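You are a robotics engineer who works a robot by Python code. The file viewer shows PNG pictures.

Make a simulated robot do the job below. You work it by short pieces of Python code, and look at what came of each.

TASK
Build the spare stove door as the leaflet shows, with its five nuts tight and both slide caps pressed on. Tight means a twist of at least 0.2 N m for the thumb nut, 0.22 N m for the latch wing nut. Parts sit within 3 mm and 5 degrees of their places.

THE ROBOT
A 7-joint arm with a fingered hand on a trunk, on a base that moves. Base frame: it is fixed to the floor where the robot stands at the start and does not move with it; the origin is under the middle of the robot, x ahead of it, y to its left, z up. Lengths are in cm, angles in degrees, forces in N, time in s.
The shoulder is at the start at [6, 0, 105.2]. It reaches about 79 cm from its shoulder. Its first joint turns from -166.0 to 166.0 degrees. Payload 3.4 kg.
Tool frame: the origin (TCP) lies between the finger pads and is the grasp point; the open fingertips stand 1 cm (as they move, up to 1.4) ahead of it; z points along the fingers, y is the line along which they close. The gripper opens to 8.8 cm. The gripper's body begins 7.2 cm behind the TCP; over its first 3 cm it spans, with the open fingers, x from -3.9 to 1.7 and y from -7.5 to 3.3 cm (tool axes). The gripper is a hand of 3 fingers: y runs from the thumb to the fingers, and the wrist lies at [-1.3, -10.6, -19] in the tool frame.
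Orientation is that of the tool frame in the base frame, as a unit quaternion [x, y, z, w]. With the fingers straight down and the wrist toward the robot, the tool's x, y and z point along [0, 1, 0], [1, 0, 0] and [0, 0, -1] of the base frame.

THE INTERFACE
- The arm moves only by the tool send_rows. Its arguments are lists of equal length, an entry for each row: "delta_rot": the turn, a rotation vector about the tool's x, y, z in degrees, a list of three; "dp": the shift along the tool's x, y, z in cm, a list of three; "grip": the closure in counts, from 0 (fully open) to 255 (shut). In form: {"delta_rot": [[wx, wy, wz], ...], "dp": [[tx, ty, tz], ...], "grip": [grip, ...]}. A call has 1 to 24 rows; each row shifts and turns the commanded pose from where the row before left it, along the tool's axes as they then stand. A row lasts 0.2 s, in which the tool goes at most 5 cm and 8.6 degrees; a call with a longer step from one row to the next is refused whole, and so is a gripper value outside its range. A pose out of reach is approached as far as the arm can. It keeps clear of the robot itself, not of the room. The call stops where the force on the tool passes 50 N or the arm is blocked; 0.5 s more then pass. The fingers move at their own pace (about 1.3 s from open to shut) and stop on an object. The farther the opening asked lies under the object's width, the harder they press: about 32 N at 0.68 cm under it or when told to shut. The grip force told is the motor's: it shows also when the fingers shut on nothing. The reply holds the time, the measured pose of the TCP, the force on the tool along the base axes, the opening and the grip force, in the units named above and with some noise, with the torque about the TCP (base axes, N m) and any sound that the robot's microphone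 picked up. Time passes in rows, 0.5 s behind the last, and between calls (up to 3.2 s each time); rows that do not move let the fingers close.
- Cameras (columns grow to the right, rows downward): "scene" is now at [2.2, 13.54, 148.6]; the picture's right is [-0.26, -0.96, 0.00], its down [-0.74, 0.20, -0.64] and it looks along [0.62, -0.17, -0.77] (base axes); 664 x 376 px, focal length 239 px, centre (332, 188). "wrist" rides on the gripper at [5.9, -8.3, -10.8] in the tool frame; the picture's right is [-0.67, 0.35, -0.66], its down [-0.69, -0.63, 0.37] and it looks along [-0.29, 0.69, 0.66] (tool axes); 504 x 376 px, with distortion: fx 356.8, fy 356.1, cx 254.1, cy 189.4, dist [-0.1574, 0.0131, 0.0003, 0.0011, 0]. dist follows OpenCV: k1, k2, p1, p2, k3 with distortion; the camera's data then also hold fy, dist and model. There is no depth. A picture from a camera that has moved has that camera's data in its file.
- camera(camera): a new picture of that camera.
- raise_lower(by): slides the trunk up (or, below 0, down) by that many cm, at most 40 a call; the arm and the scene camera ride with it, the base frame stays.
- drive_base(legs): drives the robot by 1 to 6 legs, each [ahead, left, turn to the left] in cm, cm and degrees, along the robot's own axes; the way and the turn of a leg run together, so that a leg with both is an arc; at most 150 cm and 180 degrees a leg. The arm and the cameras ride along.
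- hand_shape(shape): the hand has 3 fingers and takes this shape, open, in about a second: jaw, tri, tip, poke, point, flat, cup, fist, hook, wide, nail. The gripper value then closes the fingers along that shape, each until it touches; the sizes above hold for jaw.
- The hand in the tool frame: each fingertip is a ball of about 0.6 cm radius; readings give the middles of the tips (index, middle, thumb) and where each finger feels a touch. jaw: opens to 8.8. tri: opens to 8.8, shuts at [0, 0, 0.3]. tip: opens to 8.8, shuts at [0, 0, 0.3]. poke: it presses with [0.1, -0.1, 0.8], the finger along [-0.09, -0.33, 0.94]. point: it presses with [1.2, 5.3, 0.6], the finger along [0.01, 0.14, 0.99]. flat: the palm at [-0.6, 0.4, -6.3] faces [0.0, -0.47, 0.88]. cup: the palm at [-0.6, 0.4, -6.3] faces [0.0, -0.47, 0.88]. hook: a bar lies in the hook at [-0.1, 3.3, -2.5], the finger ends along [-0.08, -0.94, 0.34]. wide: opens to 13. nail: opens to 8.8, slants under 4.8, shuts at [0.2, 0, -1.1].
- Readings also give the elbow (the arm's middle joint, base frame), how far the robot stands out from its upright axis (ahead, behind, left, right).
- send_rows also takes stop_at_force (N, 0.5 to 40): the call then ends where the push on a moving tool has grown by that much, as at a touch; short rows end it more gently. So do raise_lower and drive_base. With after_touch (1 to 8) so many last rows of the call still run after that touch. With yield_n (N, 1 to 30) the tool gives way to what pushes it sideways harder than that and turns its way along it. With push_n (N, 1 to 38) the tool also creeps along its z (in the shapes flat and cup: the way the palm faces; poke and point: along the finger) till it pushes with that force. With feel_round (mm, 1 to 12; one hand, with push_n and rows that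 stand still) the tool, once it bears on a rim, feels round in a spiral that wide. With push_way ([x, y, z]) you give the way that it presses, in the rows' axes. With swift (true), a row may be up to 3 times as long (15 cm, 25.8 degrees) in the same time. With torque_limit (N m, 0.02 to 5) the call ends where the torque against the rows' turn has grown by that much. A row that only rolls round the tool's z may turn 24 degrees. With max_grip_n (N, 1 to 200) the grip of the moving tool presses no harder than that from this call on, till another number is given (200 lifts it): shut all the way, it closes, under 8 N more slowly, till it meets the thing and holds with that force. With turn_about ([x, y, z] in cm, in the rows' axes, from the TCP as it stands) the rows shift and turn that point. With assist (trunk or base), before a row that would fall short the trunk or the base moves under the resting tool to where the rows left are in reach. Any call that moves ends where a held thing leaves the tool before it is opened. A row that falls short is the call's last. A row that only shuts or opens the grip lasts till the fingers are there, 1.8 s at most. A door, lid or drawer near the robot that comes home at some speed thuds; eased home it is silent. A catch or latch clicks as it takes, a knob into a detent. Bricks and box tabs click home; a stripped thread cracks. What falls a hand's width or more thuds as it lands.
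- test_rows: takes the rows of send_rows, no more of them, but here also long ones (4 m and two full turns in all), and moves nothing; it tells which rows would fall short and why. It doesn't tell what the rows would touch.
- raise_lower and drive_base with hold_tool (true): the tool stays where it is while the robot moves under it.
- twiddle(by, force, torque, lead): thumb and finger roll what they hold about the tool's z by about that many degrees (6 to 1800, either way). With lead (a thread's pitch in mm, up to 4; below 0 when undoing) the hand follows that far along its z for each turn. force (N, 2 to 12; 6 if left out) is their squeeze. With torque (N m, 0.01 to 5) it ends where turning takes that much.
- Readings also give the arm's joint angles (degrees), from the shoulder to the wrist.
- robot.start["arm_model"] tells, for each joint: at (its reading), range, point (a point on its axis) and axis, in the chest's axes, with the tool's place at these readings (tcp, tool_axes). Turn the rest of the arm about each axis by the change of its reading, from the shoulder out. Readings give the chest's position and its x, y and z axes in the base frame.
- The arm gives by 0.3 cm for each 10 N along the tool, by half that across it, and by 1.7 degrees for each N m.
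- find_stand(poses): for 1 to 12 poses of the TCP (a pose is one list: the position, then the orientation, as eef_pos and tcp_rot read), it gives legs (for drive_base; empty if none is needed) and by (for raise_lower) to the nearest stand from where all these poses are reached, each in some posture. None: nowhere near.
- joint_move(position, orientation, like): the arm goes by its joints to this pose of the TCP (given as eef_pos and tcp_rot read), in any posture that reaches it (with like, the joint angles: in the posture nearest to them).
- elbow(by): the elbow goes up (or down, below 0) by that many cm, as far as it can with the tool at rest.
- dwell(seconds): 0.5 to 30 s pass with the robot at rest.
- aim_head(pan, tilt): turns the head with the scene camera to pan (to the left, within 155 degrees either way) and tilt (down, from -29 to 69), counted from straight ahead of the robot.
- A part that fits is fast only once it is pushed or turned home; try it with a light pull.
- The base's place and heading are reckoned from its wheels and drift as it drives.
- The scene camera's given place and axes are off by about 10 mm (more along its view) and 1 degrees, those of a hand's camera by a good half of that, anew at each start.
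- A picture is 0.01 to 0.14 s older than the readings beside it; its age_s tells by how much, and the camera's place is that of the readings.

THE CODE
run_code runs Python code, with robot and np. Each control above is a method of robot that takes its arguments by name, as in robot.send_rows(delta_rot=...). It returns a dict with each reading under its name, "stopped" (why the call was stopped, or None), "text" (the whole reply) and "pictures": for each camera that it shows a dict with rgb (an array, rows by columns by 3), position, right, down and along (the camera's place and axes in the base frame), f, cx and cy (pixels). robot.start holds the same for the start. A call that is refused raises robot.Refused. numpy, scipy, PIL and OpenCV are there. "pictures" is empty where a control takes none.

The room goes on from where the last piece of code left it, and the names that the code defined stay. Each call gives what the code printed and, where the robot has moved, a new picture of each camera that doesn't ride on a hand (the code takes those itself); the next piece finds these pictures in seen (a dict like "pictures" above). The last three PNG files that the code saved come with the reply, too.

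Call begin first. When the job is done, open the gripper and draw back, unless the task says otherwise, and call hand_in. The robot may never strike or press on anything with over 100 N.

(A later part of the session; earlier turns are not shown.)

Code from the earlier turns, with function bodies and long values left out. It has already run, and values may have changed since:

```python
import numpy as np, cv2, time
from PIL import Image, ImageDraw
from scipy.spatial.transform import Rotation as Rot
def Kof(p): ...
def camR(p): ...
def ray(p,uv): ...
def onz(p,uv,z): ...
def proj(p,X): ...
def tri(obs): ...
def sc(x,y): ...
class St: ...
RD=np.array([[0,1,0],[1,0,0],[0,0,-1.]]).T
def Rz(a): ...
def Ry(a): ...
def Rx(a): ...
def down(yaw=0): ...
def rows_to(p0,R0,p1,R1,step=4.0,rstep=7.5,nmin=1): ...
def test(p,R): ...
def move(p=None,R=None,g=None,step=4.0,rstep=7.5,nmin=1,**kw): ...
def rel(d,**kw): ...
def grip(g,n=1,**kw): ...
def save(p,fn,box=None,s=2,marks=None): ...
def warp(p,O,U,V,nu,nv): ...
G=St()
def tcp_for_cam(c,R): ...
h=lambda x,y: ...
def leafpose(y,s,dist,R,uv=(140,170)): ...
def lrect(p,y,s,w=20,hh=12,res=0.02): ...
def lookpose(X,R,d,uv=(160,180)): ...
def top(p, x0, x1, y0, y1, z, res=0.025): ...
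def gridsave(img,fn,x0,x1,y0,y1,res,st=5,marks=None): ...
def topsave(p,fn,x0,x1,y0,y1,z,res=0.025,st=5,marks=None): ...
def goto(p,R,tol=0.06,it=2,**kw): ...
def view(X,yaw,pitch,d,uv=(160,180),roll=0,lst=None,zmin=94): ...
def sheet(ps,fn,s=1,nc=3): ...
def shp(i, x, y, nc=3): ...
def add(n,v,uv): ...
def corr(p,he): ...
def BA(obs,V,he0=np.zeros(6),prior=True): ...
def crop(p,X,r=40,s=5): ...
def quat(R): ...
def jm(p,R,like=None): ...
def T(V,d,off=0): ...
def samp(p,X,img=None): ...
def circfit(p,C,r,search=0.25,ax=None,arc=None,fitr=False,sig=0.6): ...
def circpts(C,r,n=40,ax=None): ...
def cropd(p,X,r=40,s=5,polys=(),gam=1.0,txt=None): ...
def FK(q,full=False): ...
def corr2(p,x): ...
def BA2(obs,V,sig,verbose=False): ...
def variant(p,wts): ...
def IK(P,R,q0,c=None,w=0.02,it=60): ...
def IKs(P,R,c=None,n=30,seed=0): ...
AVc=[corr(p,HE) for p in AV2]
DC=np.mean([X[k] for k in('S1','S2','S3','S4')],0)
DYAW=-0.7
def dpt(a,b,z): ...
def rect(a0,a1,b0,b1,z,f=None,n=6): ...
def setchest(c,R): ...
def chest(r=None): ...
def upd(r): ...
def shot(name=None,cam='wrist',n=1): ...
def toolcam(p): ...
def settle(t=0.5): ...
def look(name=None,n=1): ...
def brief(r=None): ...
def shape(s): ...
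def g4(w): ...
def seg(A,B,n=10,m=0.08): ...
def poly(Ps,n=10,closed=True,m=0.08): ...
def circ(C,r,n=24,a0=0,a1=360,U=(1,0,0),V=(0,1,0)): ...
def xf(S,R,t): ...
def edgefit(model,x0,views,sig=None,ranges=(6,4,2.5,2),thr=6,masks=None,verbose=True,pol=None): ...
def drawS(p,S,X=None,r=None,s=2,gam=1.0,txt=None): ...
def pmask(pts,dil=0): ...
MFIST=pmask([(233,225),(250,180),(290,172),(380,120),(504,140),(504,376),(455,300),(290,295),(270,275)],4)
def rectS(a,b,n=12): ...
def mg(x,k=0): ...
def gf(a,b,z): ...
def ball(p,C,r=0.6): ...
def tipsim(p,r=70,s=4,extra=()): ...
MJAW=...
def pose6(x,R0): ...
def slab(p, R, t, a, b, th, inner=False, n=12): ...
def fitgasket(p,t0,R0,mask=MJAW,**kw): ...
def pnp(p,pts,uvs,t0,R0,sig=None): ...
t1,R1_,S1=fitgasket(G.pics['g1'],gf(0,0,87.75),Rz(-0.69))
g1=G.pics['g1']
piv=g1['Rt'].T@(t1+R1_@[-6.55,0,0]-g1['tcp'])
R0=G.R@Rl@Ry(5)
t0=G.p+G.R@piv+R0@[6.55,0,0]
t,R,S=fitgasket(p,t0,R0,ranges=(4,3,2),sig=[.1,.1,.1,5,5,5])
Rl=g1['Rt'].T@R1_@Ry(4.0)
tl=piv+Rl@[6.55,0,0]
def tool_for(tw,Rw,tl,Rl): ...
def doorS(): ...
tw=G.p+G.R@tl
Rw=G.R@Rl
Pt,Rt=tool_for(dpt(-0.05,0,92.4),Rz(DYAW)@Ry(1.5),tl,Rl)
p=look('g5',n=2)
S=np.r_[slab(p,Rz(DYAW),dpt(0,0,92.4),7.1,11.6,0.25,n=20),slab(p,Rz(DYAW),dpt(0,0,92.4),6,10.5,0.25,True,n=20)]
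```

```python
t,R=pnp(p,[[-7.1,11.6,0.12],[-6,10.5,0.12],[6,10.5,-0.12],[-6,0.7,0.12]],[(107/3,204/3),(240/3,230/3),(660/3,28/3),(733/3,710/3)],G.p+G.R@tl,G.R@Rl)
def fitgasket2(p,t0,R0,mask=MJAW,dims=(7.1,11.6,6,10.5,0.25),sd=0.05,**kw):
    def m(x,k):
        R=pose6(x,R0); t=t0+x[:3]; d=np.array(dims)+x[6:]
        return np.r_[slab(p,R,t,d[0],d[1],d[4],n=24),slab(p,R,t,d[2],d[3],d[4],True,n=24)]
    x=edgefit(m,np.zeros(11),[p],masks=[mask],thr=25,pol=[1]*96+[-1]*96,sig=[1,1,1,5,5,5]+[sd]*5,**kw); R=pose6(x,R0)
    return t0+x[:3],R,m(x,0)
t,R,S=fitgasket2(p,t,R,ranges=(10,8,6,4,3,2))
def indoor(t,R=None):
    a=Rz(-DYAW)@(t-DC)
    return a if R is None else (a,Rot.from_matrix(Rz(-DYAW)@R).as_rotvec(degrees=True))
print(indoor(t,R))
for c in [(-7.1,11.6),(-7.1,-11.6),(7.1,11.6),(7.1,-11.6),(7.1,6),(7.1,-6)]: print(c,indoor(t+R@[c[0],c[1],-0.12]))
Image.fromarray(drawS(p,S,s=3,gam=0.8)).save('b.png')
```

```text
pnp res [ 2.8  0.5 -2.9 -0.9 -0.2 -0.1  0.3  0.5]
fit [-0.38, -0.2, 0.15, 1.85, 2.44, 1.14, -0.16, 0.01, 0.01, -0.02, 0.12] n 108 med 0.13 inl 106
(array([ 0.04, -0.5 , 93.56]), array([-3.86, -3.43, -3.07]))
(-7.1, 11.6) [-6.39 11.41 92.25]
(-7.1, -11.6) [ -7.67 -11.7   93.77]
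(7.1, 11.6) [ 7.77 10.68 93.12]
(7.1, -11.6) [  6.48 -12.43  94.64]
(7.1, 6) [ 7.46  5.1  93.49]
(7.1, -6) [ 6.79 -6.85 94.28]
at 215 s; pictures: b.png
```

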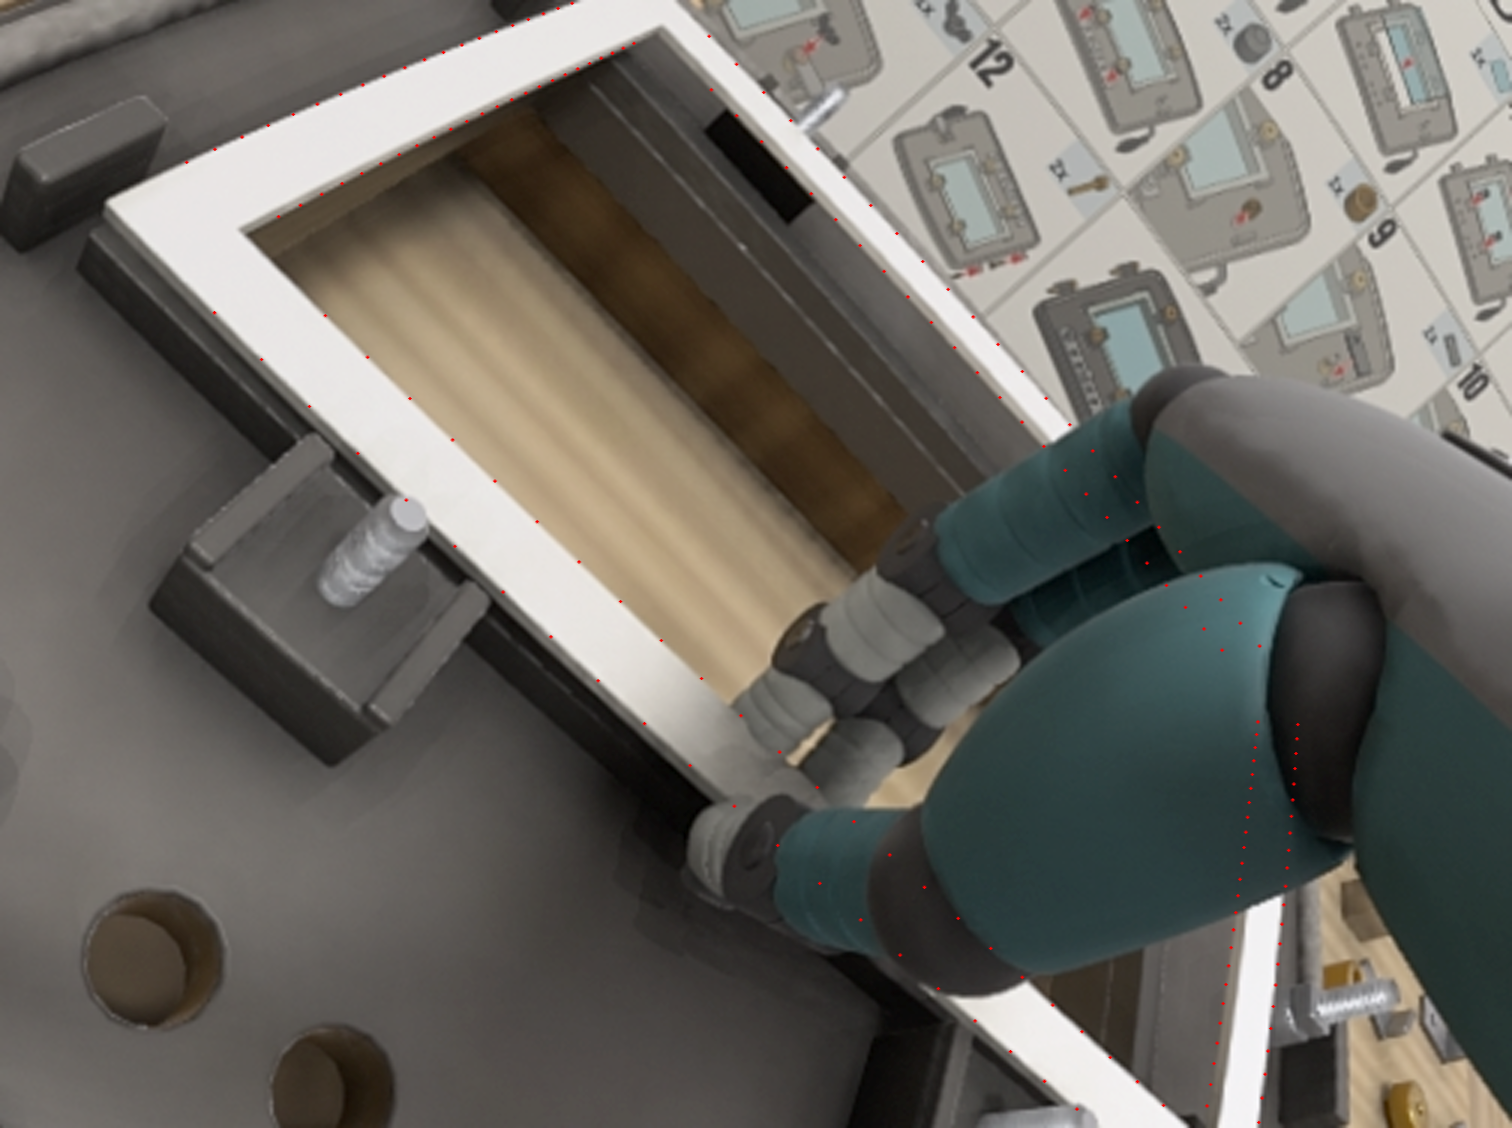

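```python
g4_=G.pics['g4']
t,R,S=fitgasket2(g4_,g4_['tcp']+g4_['Rt']@tl,g4_['Rt']@Rl,ranges=(8,6,4,3,2)); print('g4',indoor(t,R))
rel([0,0,1.6],step=0.4)
p=look('g6',n=2); brief()
GD=(7.0,11.55,6.0,10.5,0.3)
t,R,S=fitgasket2(p,G.p+G.R@tl,G.R@Rl,ranges=(14,12,10,8,6,4,3,2),dims=GD,sd=0.03); print(indoor(t,R), G.R.T@(t+R@[-6.5,0,0]-G.p))
Image.fromarray(drawS(p,S,s=2.5,gam=0.8)).save('a.png')
```

```text
fit [-0.11, -0.06, -0.03, 1.25, 0.81, 0.41, 0.03, 0.01, -0.01, -0.04, 0.05] n 99 med 0.1 inl 99
g4 (array([ 0.06, -0.11, 95.56]), array([1.13, 3.06, 0.31]))
p [51.77 10.23 94.91] | ft_force: [1.3, 0.6, 0.5] | mean force: [-0.16, 0.22, 0.09] | torque: [0.0, 0.03, -0.01] | finger_gap: 0.78 | finger_force: 7.6 | fingertips: [[0.48, 0.99, 0.43], [-0.92, 1.03, 0.37], [0.0, -1.02, 0.23]] | touch: [[0.52, 0.65, 0.27], [-0.94, 0.6, 0.29], [-0.04, -0.58, 0.24]] | joint angles: [-42.6, -2.1, -24.0, 133.3, -49.1, 16.1, 62.2]
fit [-0.03, -0.02, -0.36, -0.27, 3.46, 0.68, -0.2, 0.01, 0.0, -0.05, 0.12] n 111 med 0.1 inl 107
(array([ 0.1 , -0.08, 94.05]), array([-0.6 ,  5.2 ,  0.53])) [-0.17  0.05  0.27]
at 217 s; pictures: scene, a.png
```

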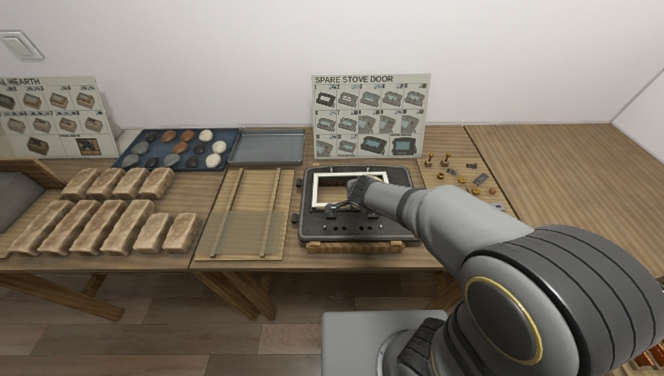

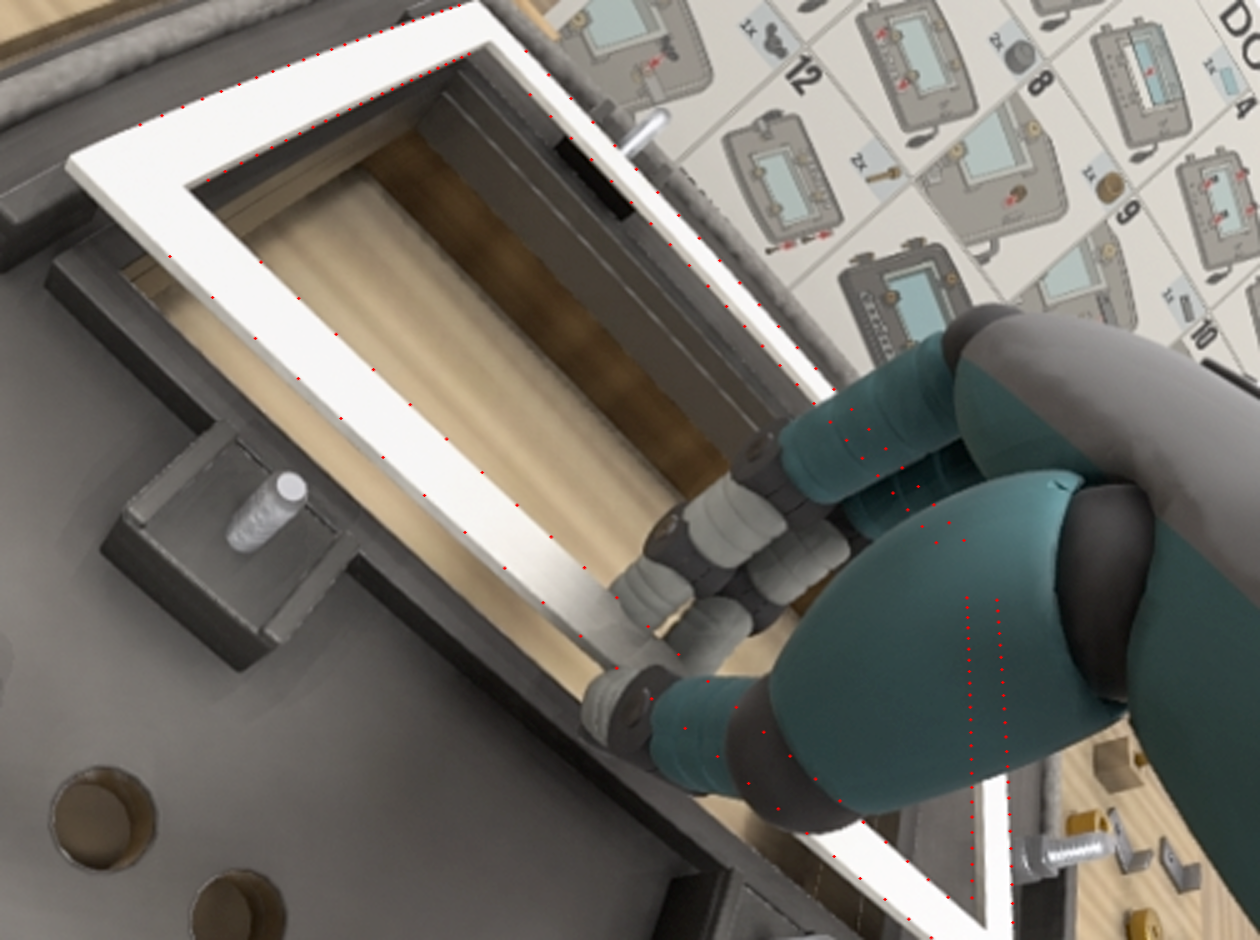

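```python
g4_,g5_,g6_=G.pics['g4'],G.pics['g5'],G.pics['g6']
def sp(v,x,y,s): return (v,((x+0.5)/s-0.5,(y+0.5)/s-0.5))
for nm,o_ in dict(rib_out_in=[sp(g4_,238,541,3),sp(g5_,315,431,3),sp(g6_,222,419,2.5)],
   rib2_out_in=[sp(g4_,398,682,3),sp(g5_,490,598,3),sp(g6_,357,541,2.5)],
   rib_out_out=[sp(g4_,127,648,3),sp(g5_,187,543,3),sp(g6_,124,509,2.5)],
   base_corner=[sp(g4_,264,828,3),sp(g5_,333,767,3),sp(g6_,242,671,2.5)],
   rimcorner=[sp(g4_,50,366,3),sp(g5_,92,233,3),sp(g6_,54,259,2.5)]).items():
    Xq,e_=tri(o_); print(nm,indoor(Xq),e_,[indoor(onz(v,uv,93.15)) for v,uv in o_])
polys=[rect(-6.9,-4.7,11.75,12.3,92.9),rect(-6.9,-4.7,-12.3,-11.75,92.9),rect(-9.4,-7.25,4.6,7.4,93.15),rect(-9.4,-7.25,-7.4,-4.6,93.15)]
ims=[cropd(v,dpt(a,b,92.6),40,7,polys,0.6) for v,a,b in [(AVc[12],-6,12),(AVc[16],-6,12),(g5_,-6,12),(AVc[10],-6,-12),(AVc[18],-6,-12),(AVc[10],-8.3,-6)]]
sheet(ims,'b.png')
```

```text
rib_out_in [-7.61  7.42 93.63] [0.9, 0.6, 1.6] [array([-7.29,  7.48, 93.15]), array([-7.21,  7.49, 93.15]), array([-7.36,  7.45, 93.15])]
rib2_out_in [-7.34  4.66 93.27] [1.3, 0.6, 1.7] [array([-7.23,  4.6 , 93.15]), array([-7.22,  4.64, 93.15]), array([-7.32,  4.69, 93.15])]
rib_out_out [-9.61  7.42 93.45] [0.7, 0.6, 1.1] [array([-9.46,  7.45, 93.15]), array([-9.43,  7.48, 93.15]), array([-9.5 ,  7.44, 93.15])]
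base_corner [-9.44  4.61 91.54] [0.6, 0.6, 0.4] [array([-10.05,   4.76,  93.15]), array([-10.22,   4.83,  93.15]), array([-10.14,   4.8 ,  93.15])]
rimcorner [-7.16 11.02 92.79] [0.8, 0.6, 0.3] [array([-7.35, 10.87, 93.15]), array([-7.44, 10.88, 93.15]), array([-7.41, 10.89, 93.15])]
at 217 s; pictures: b.png
```

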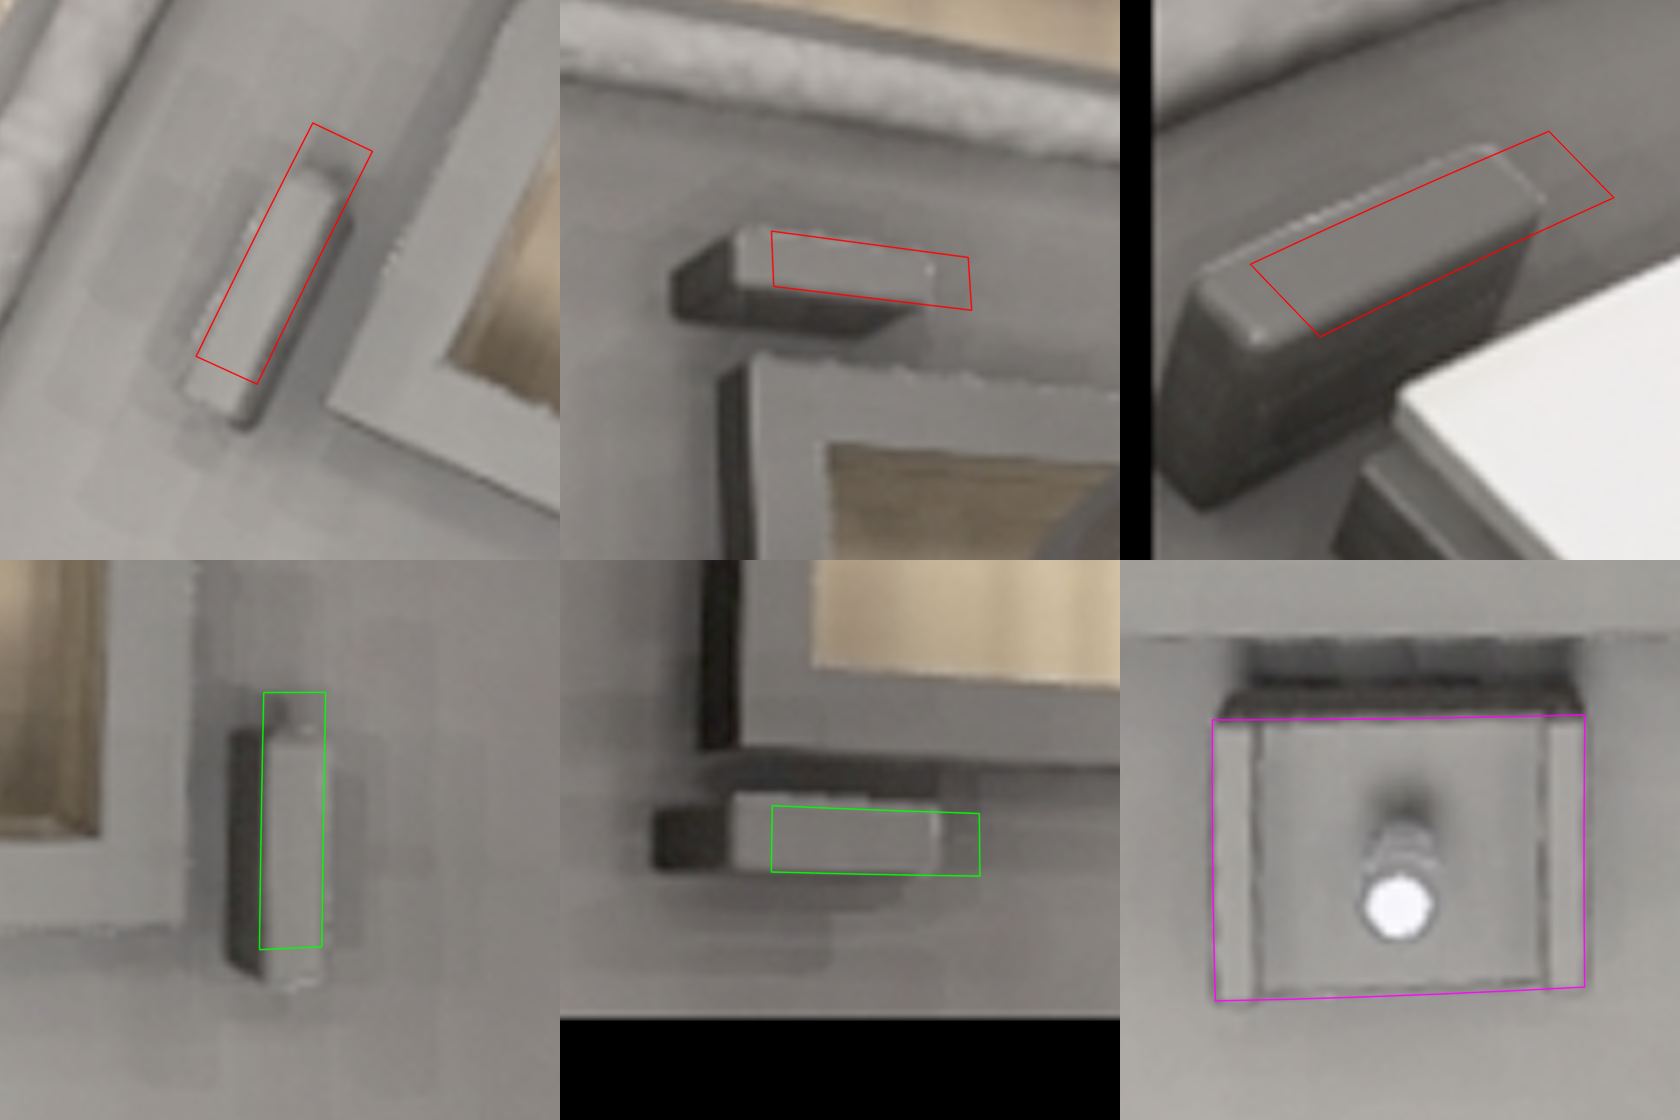

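```python
GD=(7.1,11.58,6.0,10.5,0.25)
def gpose(p,t,R,rg=(8,6,4,3,2)):
    t,R,S=fitgasket2(p,t,R,ranges=rg,dims=GD,sd=0.01,verbose=False)
    cs=np.array([indoor(t+R@[a,b,-0.12]) for a,b in [(-7.1,11.58),(-7.1,-11.58),(7.1,11.58),(7.1,-11.58)]])
    print('gasket',indoor(t,R),'corners',cs.round(2).tolist()); return t,R,S
t,R,S=gpose(p,t,R)
for z,pit in [(93.6,3.5),(93.1,3.0),(92.7,2.0)]:
    tl=G.R.T@(t-G.p); Rl=G.R.T@R
    Pt,Rt=tool_for(dpt(0,0,z),Rz(DYAW)@Ry(pit),tl,Rl)
    r=move(Pt,Rt,step=0.15,rstep=0.7,stop_at_force=2)
    p=look('g7',n=2); print(G.p,Pt,G.r.get('mean force'),G.q)
    t,R,S=gpose(p,G.p+G.R@tl,G.R@Rl)
    if r['stopped']: break
Image.fromarray(drawS(p,S,s=2.5,gam=0.8)).save('a.png')
```

```text
gasket (array([-0.12, -0.24, 94.22]), array([-0.23,  6.23,  0.92])) corners [[-7.38, 11.23, 94.83], [-7.0, -11.93, 94.9], [6.74, 11.45, 93.29], [7.11, -11.7, 93.36]]
STOPPED: stopped in row 7: the force on the tool changed by as much as was asked; the commanded pose now lies on the row's line, as far along as the tool got
[51.75 10.54 94.33] [51.87 10.57 93.99] [-1.67, -0.23, 0.22] [-41.7  -1.6 -21.8 135.2 -65.   15.1  79.8]
gasket (array([-0.01,  0.15, 93.68]), array([-0.38,  3.67,  0.1 ])) corners [[-7.12, 11.72, 93.94], [-7.08, -11.44, 94.09], [7.05, 11.74, 93.03], [7.09, -11.42, 93.18]]
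at 219 s; pictures: scene, a.png
```

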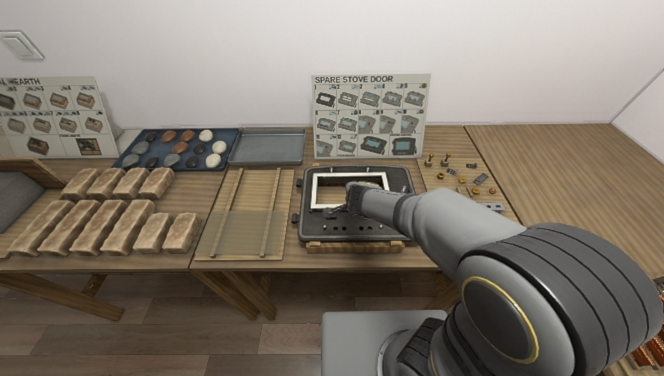

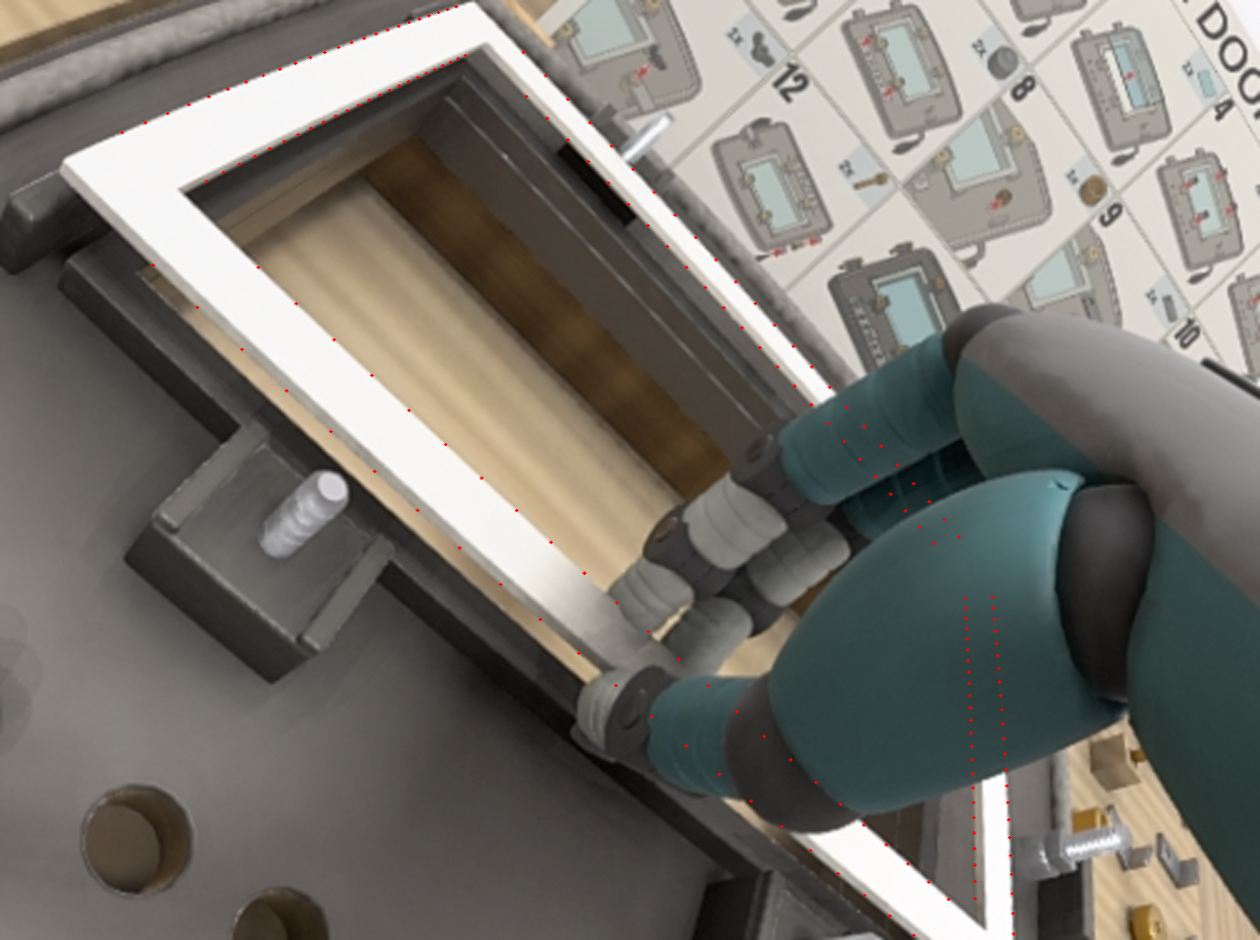

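```python
GD=(7.0,11.52,6.0,10.5,0.25)
def gpose(p,t,R,rg=(8,6,4,3,2)):
    t,R,S=fitgasket2(p,t,R,ranges=rg,dims=GD,sd=0.01,verbose=True)
    cs=np.array([indoor(t+R@[a,b,-0.12]) for a,b in [(-7.0,11.5),(-7.0,-11.5),(7.0,11.5),(7.0,-11.5)]])
    print('gasket',indoor(t,R),'corners',cs.round(2).tolist()); return t,R,S
t,R,S=gpose(p,t,R)
tl=G.R.T@(t-G.p); Rl=G.R.T@R
rel([-0.25,-0.15,0],step=0.15)
p=look('g7',n=2); print(G.p,G.r.get('mean force'))
t,R,S=gpose(p,G.p+G.R@tl,G.R@Rl)
Image.fromarray(drawS(p,S,s=2.5,gam=0.8)).save('a.png')
```

```text
fit [0.2, -0.03, -0.09, -0.29, -0.5, -0.21, -0.0, 0.19, 0.0, 0.0, 0.0] n 111 med 0.13 inl 97
gasket (array([ 0.19,  0.12, 93.6 ]), array([-0.66,  3.17, -0.13])) corners [[-6.78, 11.64, 93.73], [-6.83, -11.36, 94.0], [7.2, 11.6, 92.96], [7.15, -11.4, 93.22]]
[51.52 10.26 94.4 ] [-0.07, 0.17, -0.34]
fit [-0.51, -0.17, 0.37, 0.61, 0.68, -0.65, 0.0, 0.0, -0.0, -0.06, 0.13] n 104 med 0.12 inl 104
gasket (array([-0.54, -0.33, 94.04]), array([-0.03,  3.85, -0.8 ])) corners [[-7.37, 11.26, 94.38], [-7.69, -11.73, 94.4], [6.59, 11.07, 93.44], [6.27, -11.93, 93.46]]
at 221 s; pictures: scene, a.png
```

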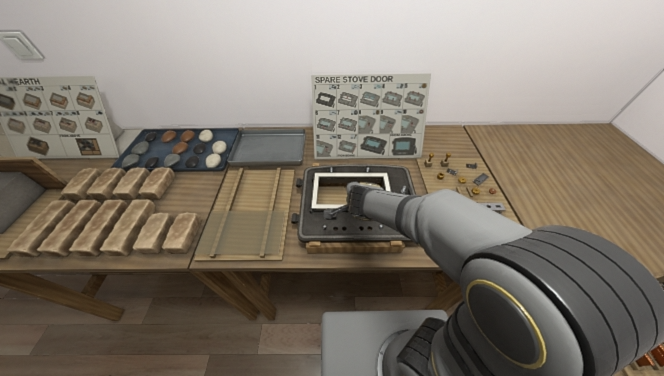

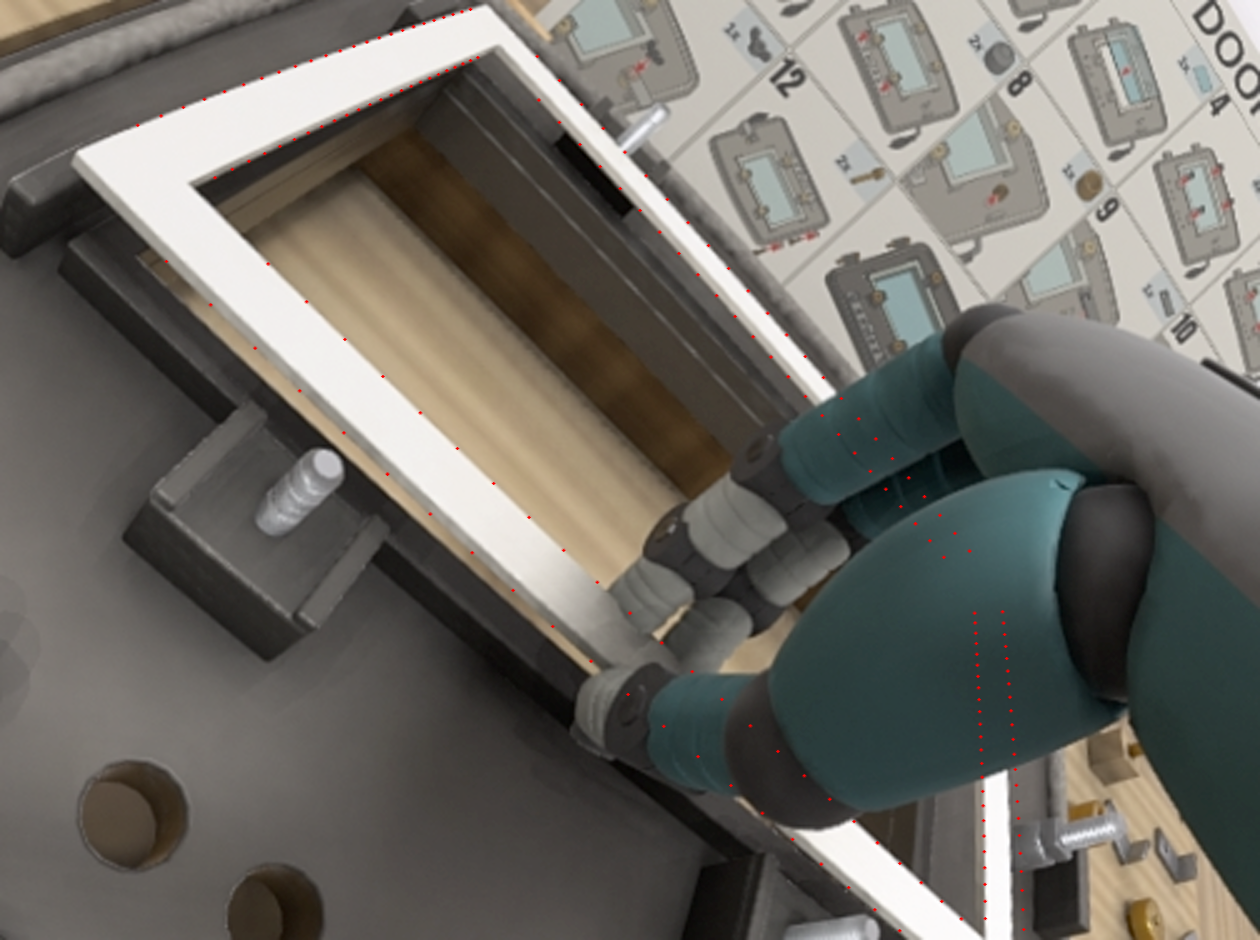

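```python
def white(p):
    q=dict(p); m=p['rgb'].min(2).astype(float); q['rgb']=np.repeat((np.clip((m-150)/70,0,1)**2*255)[...,None],3,2); return q
MG=MJAW|pmask([(190,225),(240,225),(260,290),(200,290)])
def fitg3(p,t0,R0,dims=(7.1,11.6,6.0,10.5),sd=0.02):
    def m(x,k):
        d=np.array(dims)+x[6:]
        return xf(np.r_[rectS(d[0],d[1],30),rectS(d[2],d[3],30)],pose6(x,R0),t0+x[:3])
    x=edgefit(m,np.zeros(10),[white(p)],masks=[MG],thr=60,pol=[1]*120+[-1]*120,sig=[.3,.3,.1,5,5,5]+[sd]*4,ranges=(8,6,4,3,2))
    return t0+x[:3],pose6(x,R0),m(x,0)
for k in ['g1','g4','g6','g7']:
    q=G.pics[k]; R0=q['Rt']@g1['Rt'].T@R1_@Ry(0 if k=='g1' else 5); t0=q['tcp']+q['Rt']@np.array([-0.1,0,0.15])+R0@[6.55,0,0]
    t,R,S=fitg3(q,t0,R0); print(k,indoor(t,R),q['Rt'].T@(t+R@[-6.55,0,0]-q['tcp']))
Image.fromarray(drawS(q,S,s=2.5,gam=0.8)).save('b.png')
```

```text
fit [-0.07, -0.04, 0.01, 0.39, 0.18, 0.25, 0.01, 0.0, -0.03, -0.05] n 117 med 0.06 inl 117
g1 (array([ 7.64, 32.49, 87.89]), array([ 0.  ,  0.3 , -0.28])) [-0.17 -0.07  0.12]
fit [-0.04, -0.04, -0.01, 0.86, -0.75, 0.08, 0.0, 0.08, -0.09, -0.0] n 133 med 0.11 inl 133
g4 (array([ 0.11, -0.12, 95.63]), array([ 0.78,  2.49, -0.03])) [-0.16 -0.04  0.24]
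fit [-0.07, -0.01, -0.27, -0.2, 2.77, 0.71, 0.0, 0.0, -0.1, -0.07] n 141 med 0.08 inl 141
g6 (array([ 0.05, -0.1 , 94.18]), array([-0.52,  5.51,  0.56])) [-0.19 -0.04  0.1 ]
fit [-0.1, -0.09, -0.28, -0.23, 2.58, -0.26, 0.0, 0.0, -0.07, -0.07] n 141 med 0.07 inl 141
g7 (array([-0.22, -0.23, 93.91]), array([-0.37,  3.12, -1.18])) [-0.16 -0.08  0.13]
at 221 s; pictures: b.png
```

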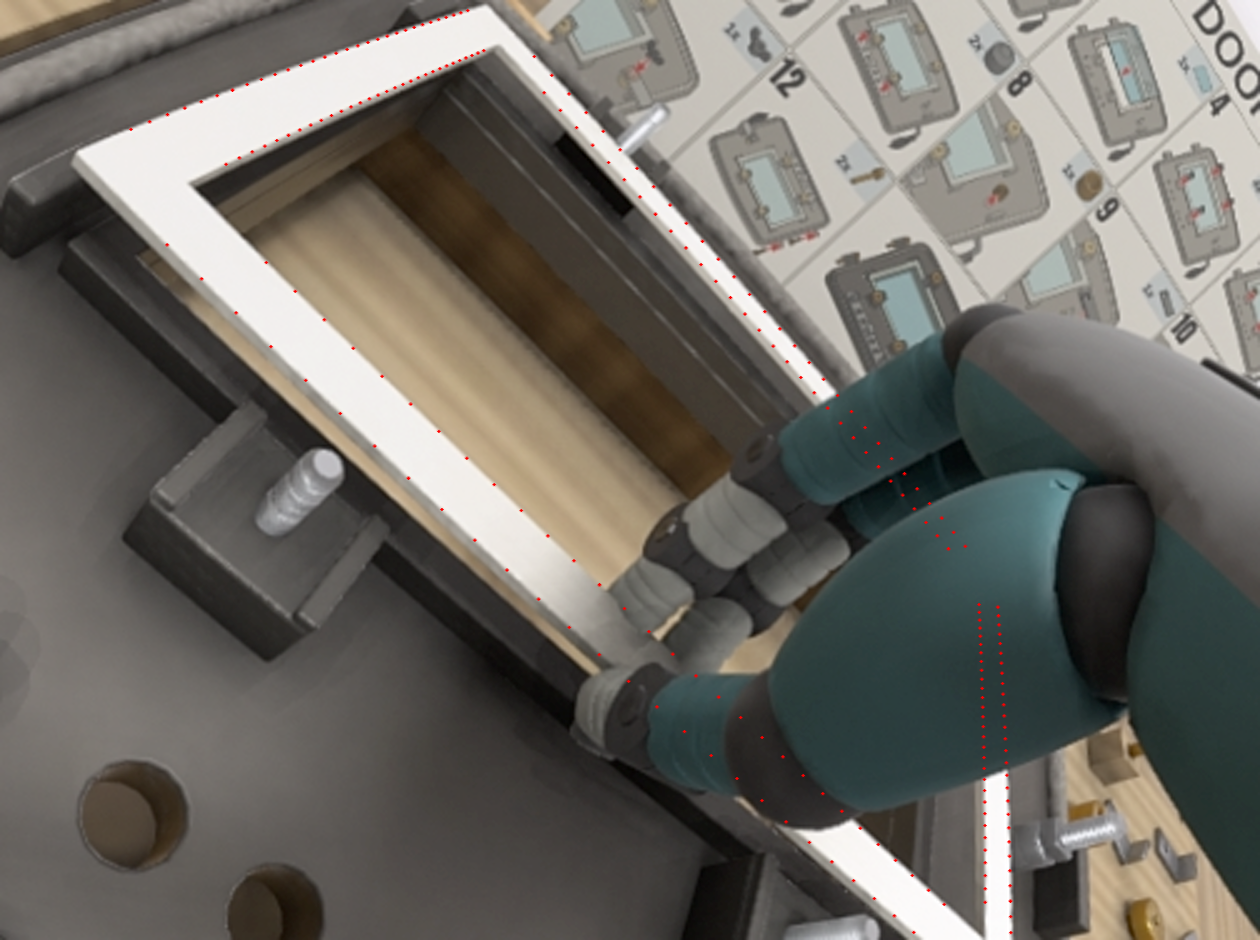

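```python
for z,pit in [(93.9,3.5),(93.3,3.5),(92.85,2.5),(92.55,0.3)]:
    tl=G.R.T@(t-G.p); Rl=G.R.T@R
    Pt,Rt=tool_for(dpt(0,0,z),Rz(DYAW)@Ry(pit),tl,Rl)
    r=move(Pt,Rt,step=0.15,rstep=0.7,stop_at_force=2)
    p=look('g8',n=1); print(G.p,Pt,G.r.get('mean force'),G.q)
    t,R,S=fitg3(p,G.p+G.R@tl,G.R@Rl); print(indoor(t,R))
    if r['stopped']: break
Image.fromarray(drawS(p,S,s=2.5,gam=0.8)).save('a.png')
```

```text
[51.76 10.36 94.37] [51.74 10.36 94.43] [-1.94, -0.1, 0.0] [-41.3  -2.  -22.5 135.5 -63.4  13.6  77. ]
fit [-0.01, 0.0, -0.02, -0.01, 0.16, 0.14, 0.0, 0.0, -0.08, -0.07] n 141 med 0.07 inl 141
(array([ 0.02, -0.02, 93.86]), array([ 0.05,  3.31, -0.09]))
[51.77 10.42 93.86] [51.74 10.37 93.83] [-1.07, -0.24, -0.16] [-41.1  -1.  -22.4 135.5 -64.6  12.8  78.3]
fit [-0.03, -0.04, 0.23, -0.54, -1.89, -0.22, 0.0, 0.0, -0.07, -0.07] n 139 med 0.1 inl 139
(array([-0.01,  0.03, 93.54]), array([-0.49,  1.73, -0.09]))
[51.82 10.35 93.34] [51.78 10.39 93.26] [-1.23, -0.02, -0.11] [-40.7   0.  -22.6 135.5 -65.   11.5  78.9]
fit [0.09, -0.02, 0.02, -1.24, -0.59, 0.08, 0.08, 0.08, -0.01, -0.0] n 139 med 0.09 inl 139
(array([ 0.14, -0.06, 93.  ]), array([-1.31,  1.54,  0.02]))
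[51.67 10.48 92.68] [51.68 10.41 92.76] [-0.11, -0.14, -0.18] [-40.7   0.5 -22.8 137.1 -80.2   9.6  95. ]
fit [0.02, 0.03, 0.03, -0.08, -0.11, 0.19, 0.07, 0.09, -0.01, -0.0] n 134 med 0.12 inl 131
(array([ 0.01,  0.1 , 92.47]), array([-0.12,  0.5 ,  0.16]))
at 228 s; pictures: scene, a.png
```

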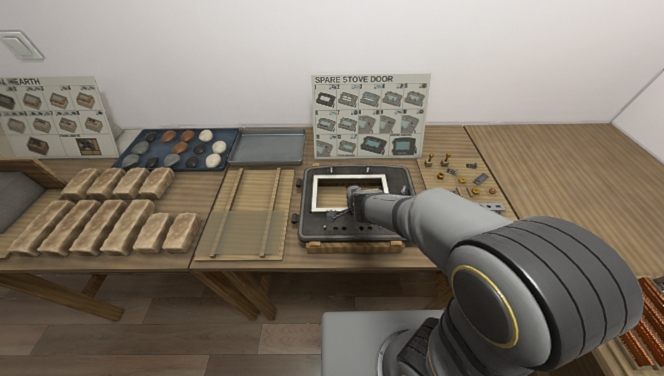

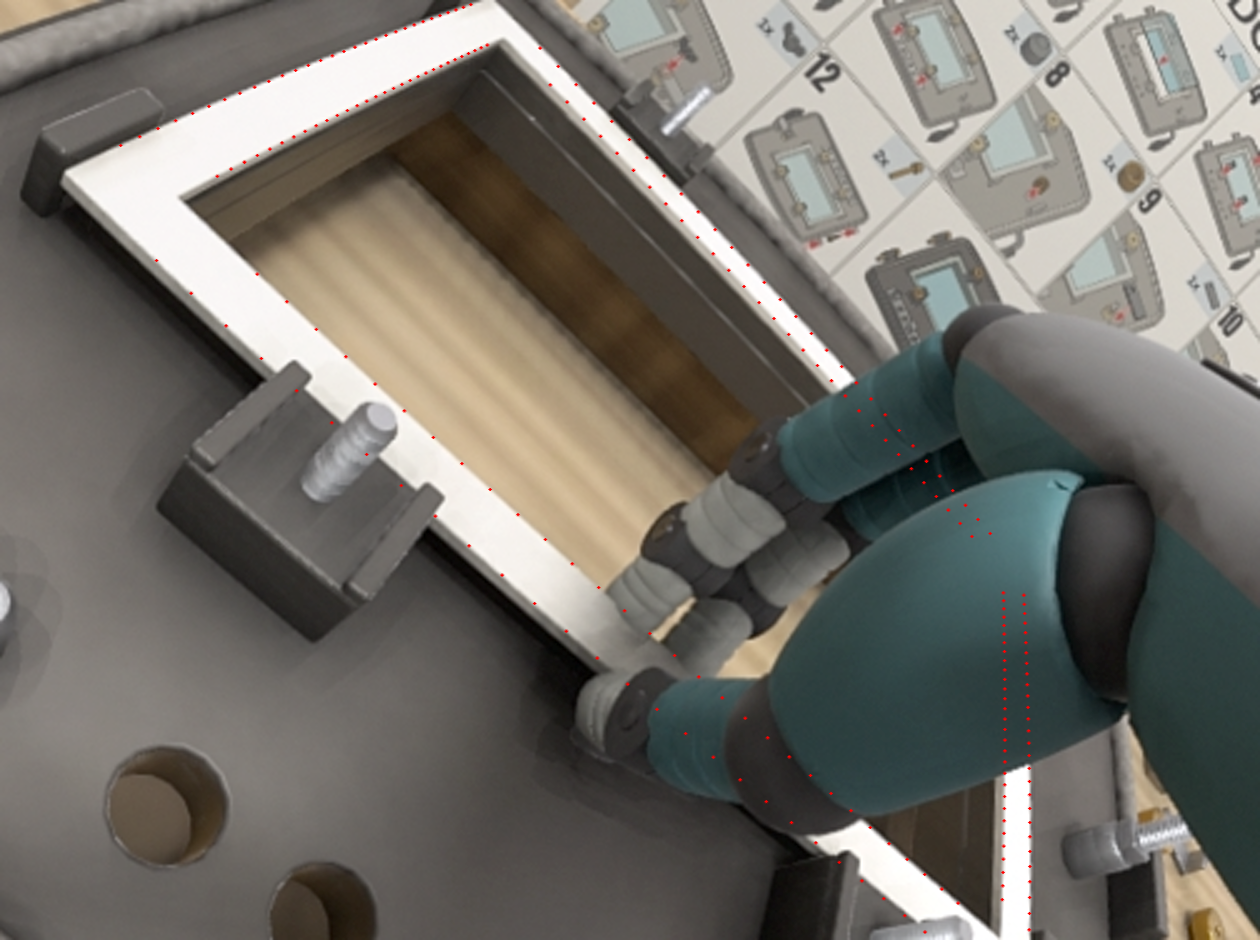

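```python
r=rel([0,-0.05,-0.3],step=0.1,stop_at_force=1.5); brief()
grip(180); brief()
rel([0,0,3],step=0.8); rel([0,0,6],step=2)
shape('fist')
CV=[]
view([58,10,92.5],-15,25,36,lst=CV,zmin=100)
view([58,12,92.5],40,10,32,lst=CV,zmin=100)
def fitg4(views,t0,R0):
    def m(x,k):
        d=np.array([7.18,11.68,6,10.5])+x[6:]
        return xf(np.r_[rectS(d[0],d[1],30),rectS(d[2],d[3],30)],pose6(x,R0),t0+x[:3])
    x=edgefit(m,np.zeros(10),[white(p) for p in views],masks=[MFIST]*len(views),thr=60,pol=[1]*120+[-1]*120,sig=[.3,.3,.3,5,5,5]+[.05]*4,ranges=(8,6,4,3,2))
    return t0+x[:3],pose6(x,R0),m(x,0)
t,R,S=fitg4(CV,dpt(0,0,92.5),Rz(DYAW)); print(indoor(t,R))
sheet([drawS(p,S) for p in CV],'a.png',nc=2,s=0.85)
```

```text
STOPPED: stopped in row 4: the force on the tool changed by as much as was asked; the commanded pose now lies on the row's line, as far along as the tool got
p [51.59 10.38 92.59] | ft_force: [1.1, 0.1, 2.3] | torque: [0.0, -0.02, 0.01] | finger_gap: 0.8 | finger_force: 7.7 | fingertips: [[0.52, 0.84, 0.45], [-0.93, 0.88, 0.34], [0.01, -0.95, 0.15]] | touch: [[0.49, 0.54, 0.24], [-0.92, 0.66, 0.29], [-0.02, -0.57, 0.14]] | joint angles: [-40.6, 0.5, -22.9, 137.4, -82.3, 9.5, 97.0] | joints allow a turn about the tool's z of: [190.0, -350.0] | stopped in row 4: the force on the tool changed by as much as was asked; the commanded pose now lies on the row's line, as far along as the tool got
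p [51.62 10.41 92.59] | ft_force: [0.1, 0.0, 0.0] | mean force: [0.49, 0.34, 0.66] | torque: [0.03, -0.02, 0.02] | finger_gap: 2.46 | finger_force: 0.1 | fingertips: [[0.47, 1.89, 0.39], [-0.92, 1.89, 0.27], [-0.04, -1.97, 0.22]] | joint angles: [-40.6, 0.7, -22.8, 137.2, -82.1, 9.5, 96.9] | joints allow a turn about the tool's z of: [190.0, -350.0]
0 [58, 10, 92.5] -15 25 [ 53.56   8.3  114.48] [-44.1, 12.6, -40.3, 75.4, 4.2, 83.5, 19.9]
1 [58, 12, 92.5] 40 10 [ 53.69   4.61 108.8 ] [-36.0, 1.7, -38.2, 98.5, 21.5, 60.9, -49.0]
fit [-0.01, 0.03, -0.11, -0.14, 0.01, 0.24, -0.01, -0.0, 0.03, 0.02] n 423 med 0.15 inl 421
(array([-0.01,  0.03, 92.39]), array([-0.14,  0.01,  0.24]))
at 241 s; pictures: scene, a.png
```

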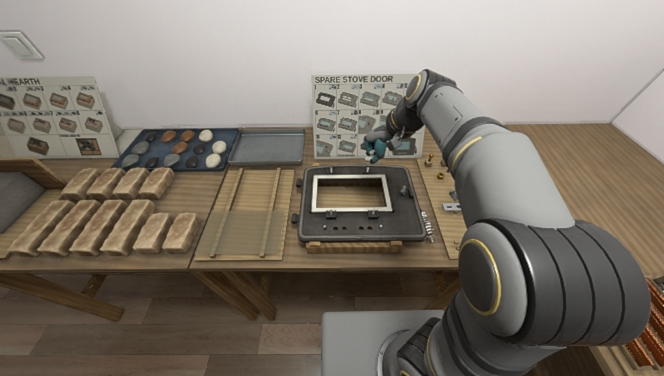

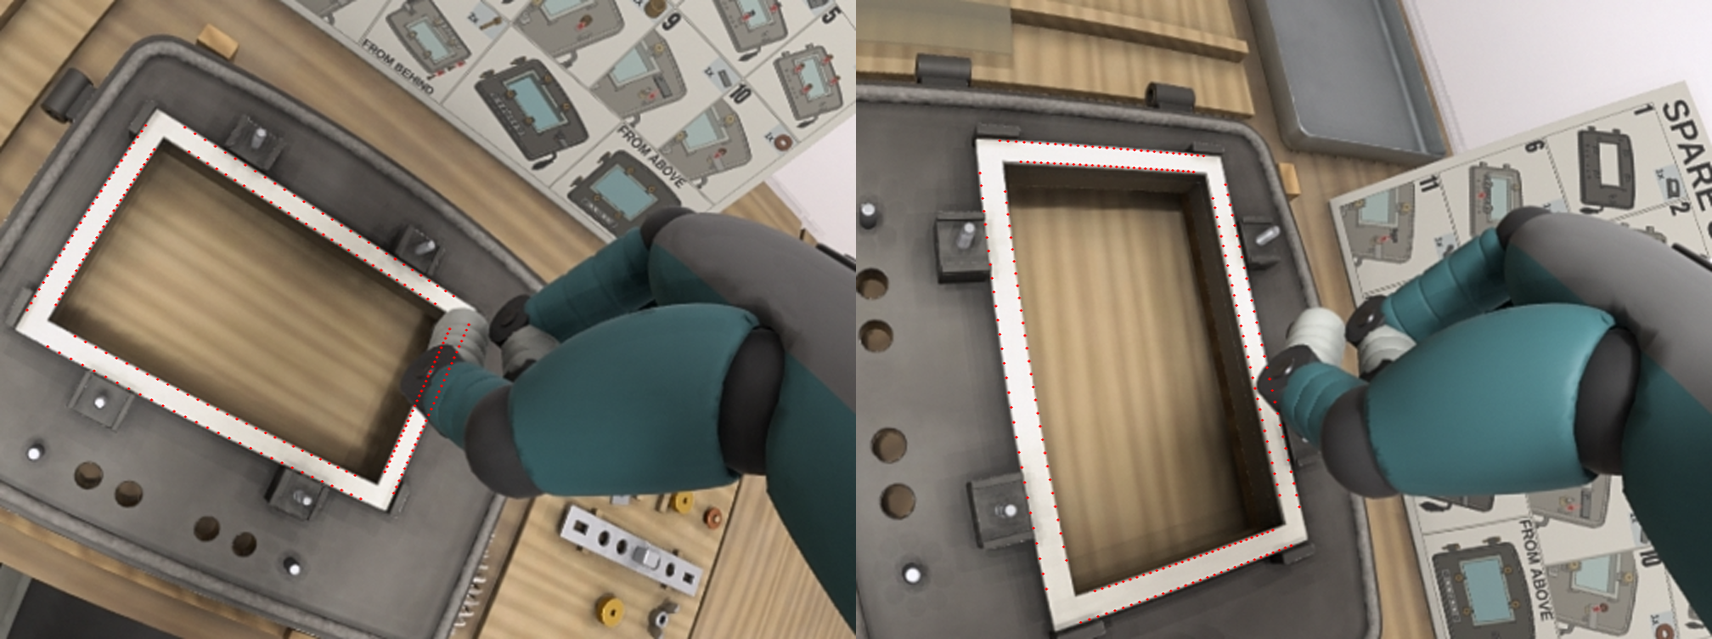

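```python
move([52,20,112],down(20))
jm([46,38,108],Rz(20)@Ry(20)@RD,[-45,20,0,85,-15,70,20])
GL=[]
view([47,42.5,87.5],10,25,36,lst=GL,zmin=98)
view([42,36,87.5],30,20,28,lst=GL,zmin=97)
view([42,49,87.5],20,20,28,lst=GL,zmin=97)
view([44,40,87.5],80,0,30,lst=GL,zmin=97)
sheet(GL,'a.png',nc=2,s=1.7)
```

```text
p [ 45.99  37.95 108.05] | ft_force: [-0.6, -0.8, 0.1] | torque: [0.0, 0.05, -0.03] | finger_gap: 0.01 | finger_force: 0.0 | fingertips: [[0.51, -0.39, -4.92], [-0.73, -0.6, -4.8], [1.67, 1.57, -1.67]] | joint angles: [-53.9, 27.8, -5.4, 63.4, -6.0, 74.3, 30.2]
0 [47, 42.5, 87.5] 10 25 [ 43.21  39.19 109.22] [-56.7, 30.0, -6.0, 57.6, -4.8, 83.2, 42.1]
1 [42, 36, 87.5] 30 20 [ 40.3   31.18 101.31] [-53.4, 7.9, -4.2, 102.9, -6.2, 53.2, 22.4]
2 [42, 49, 87.5] 20 20 [ 39.86  44.53 101.41] [-62.3, 33.0, -2.0, 67.6, -10.7, 66.9, 43.8]
3 [44, 40, 87.5] 80 0 [ 45.57  30.12 100.59] [-20.7, 9.2, 12.1, 107.7, 37.6, 43.0, -71.3]
at 254 s; pictures: scene, a.png
```

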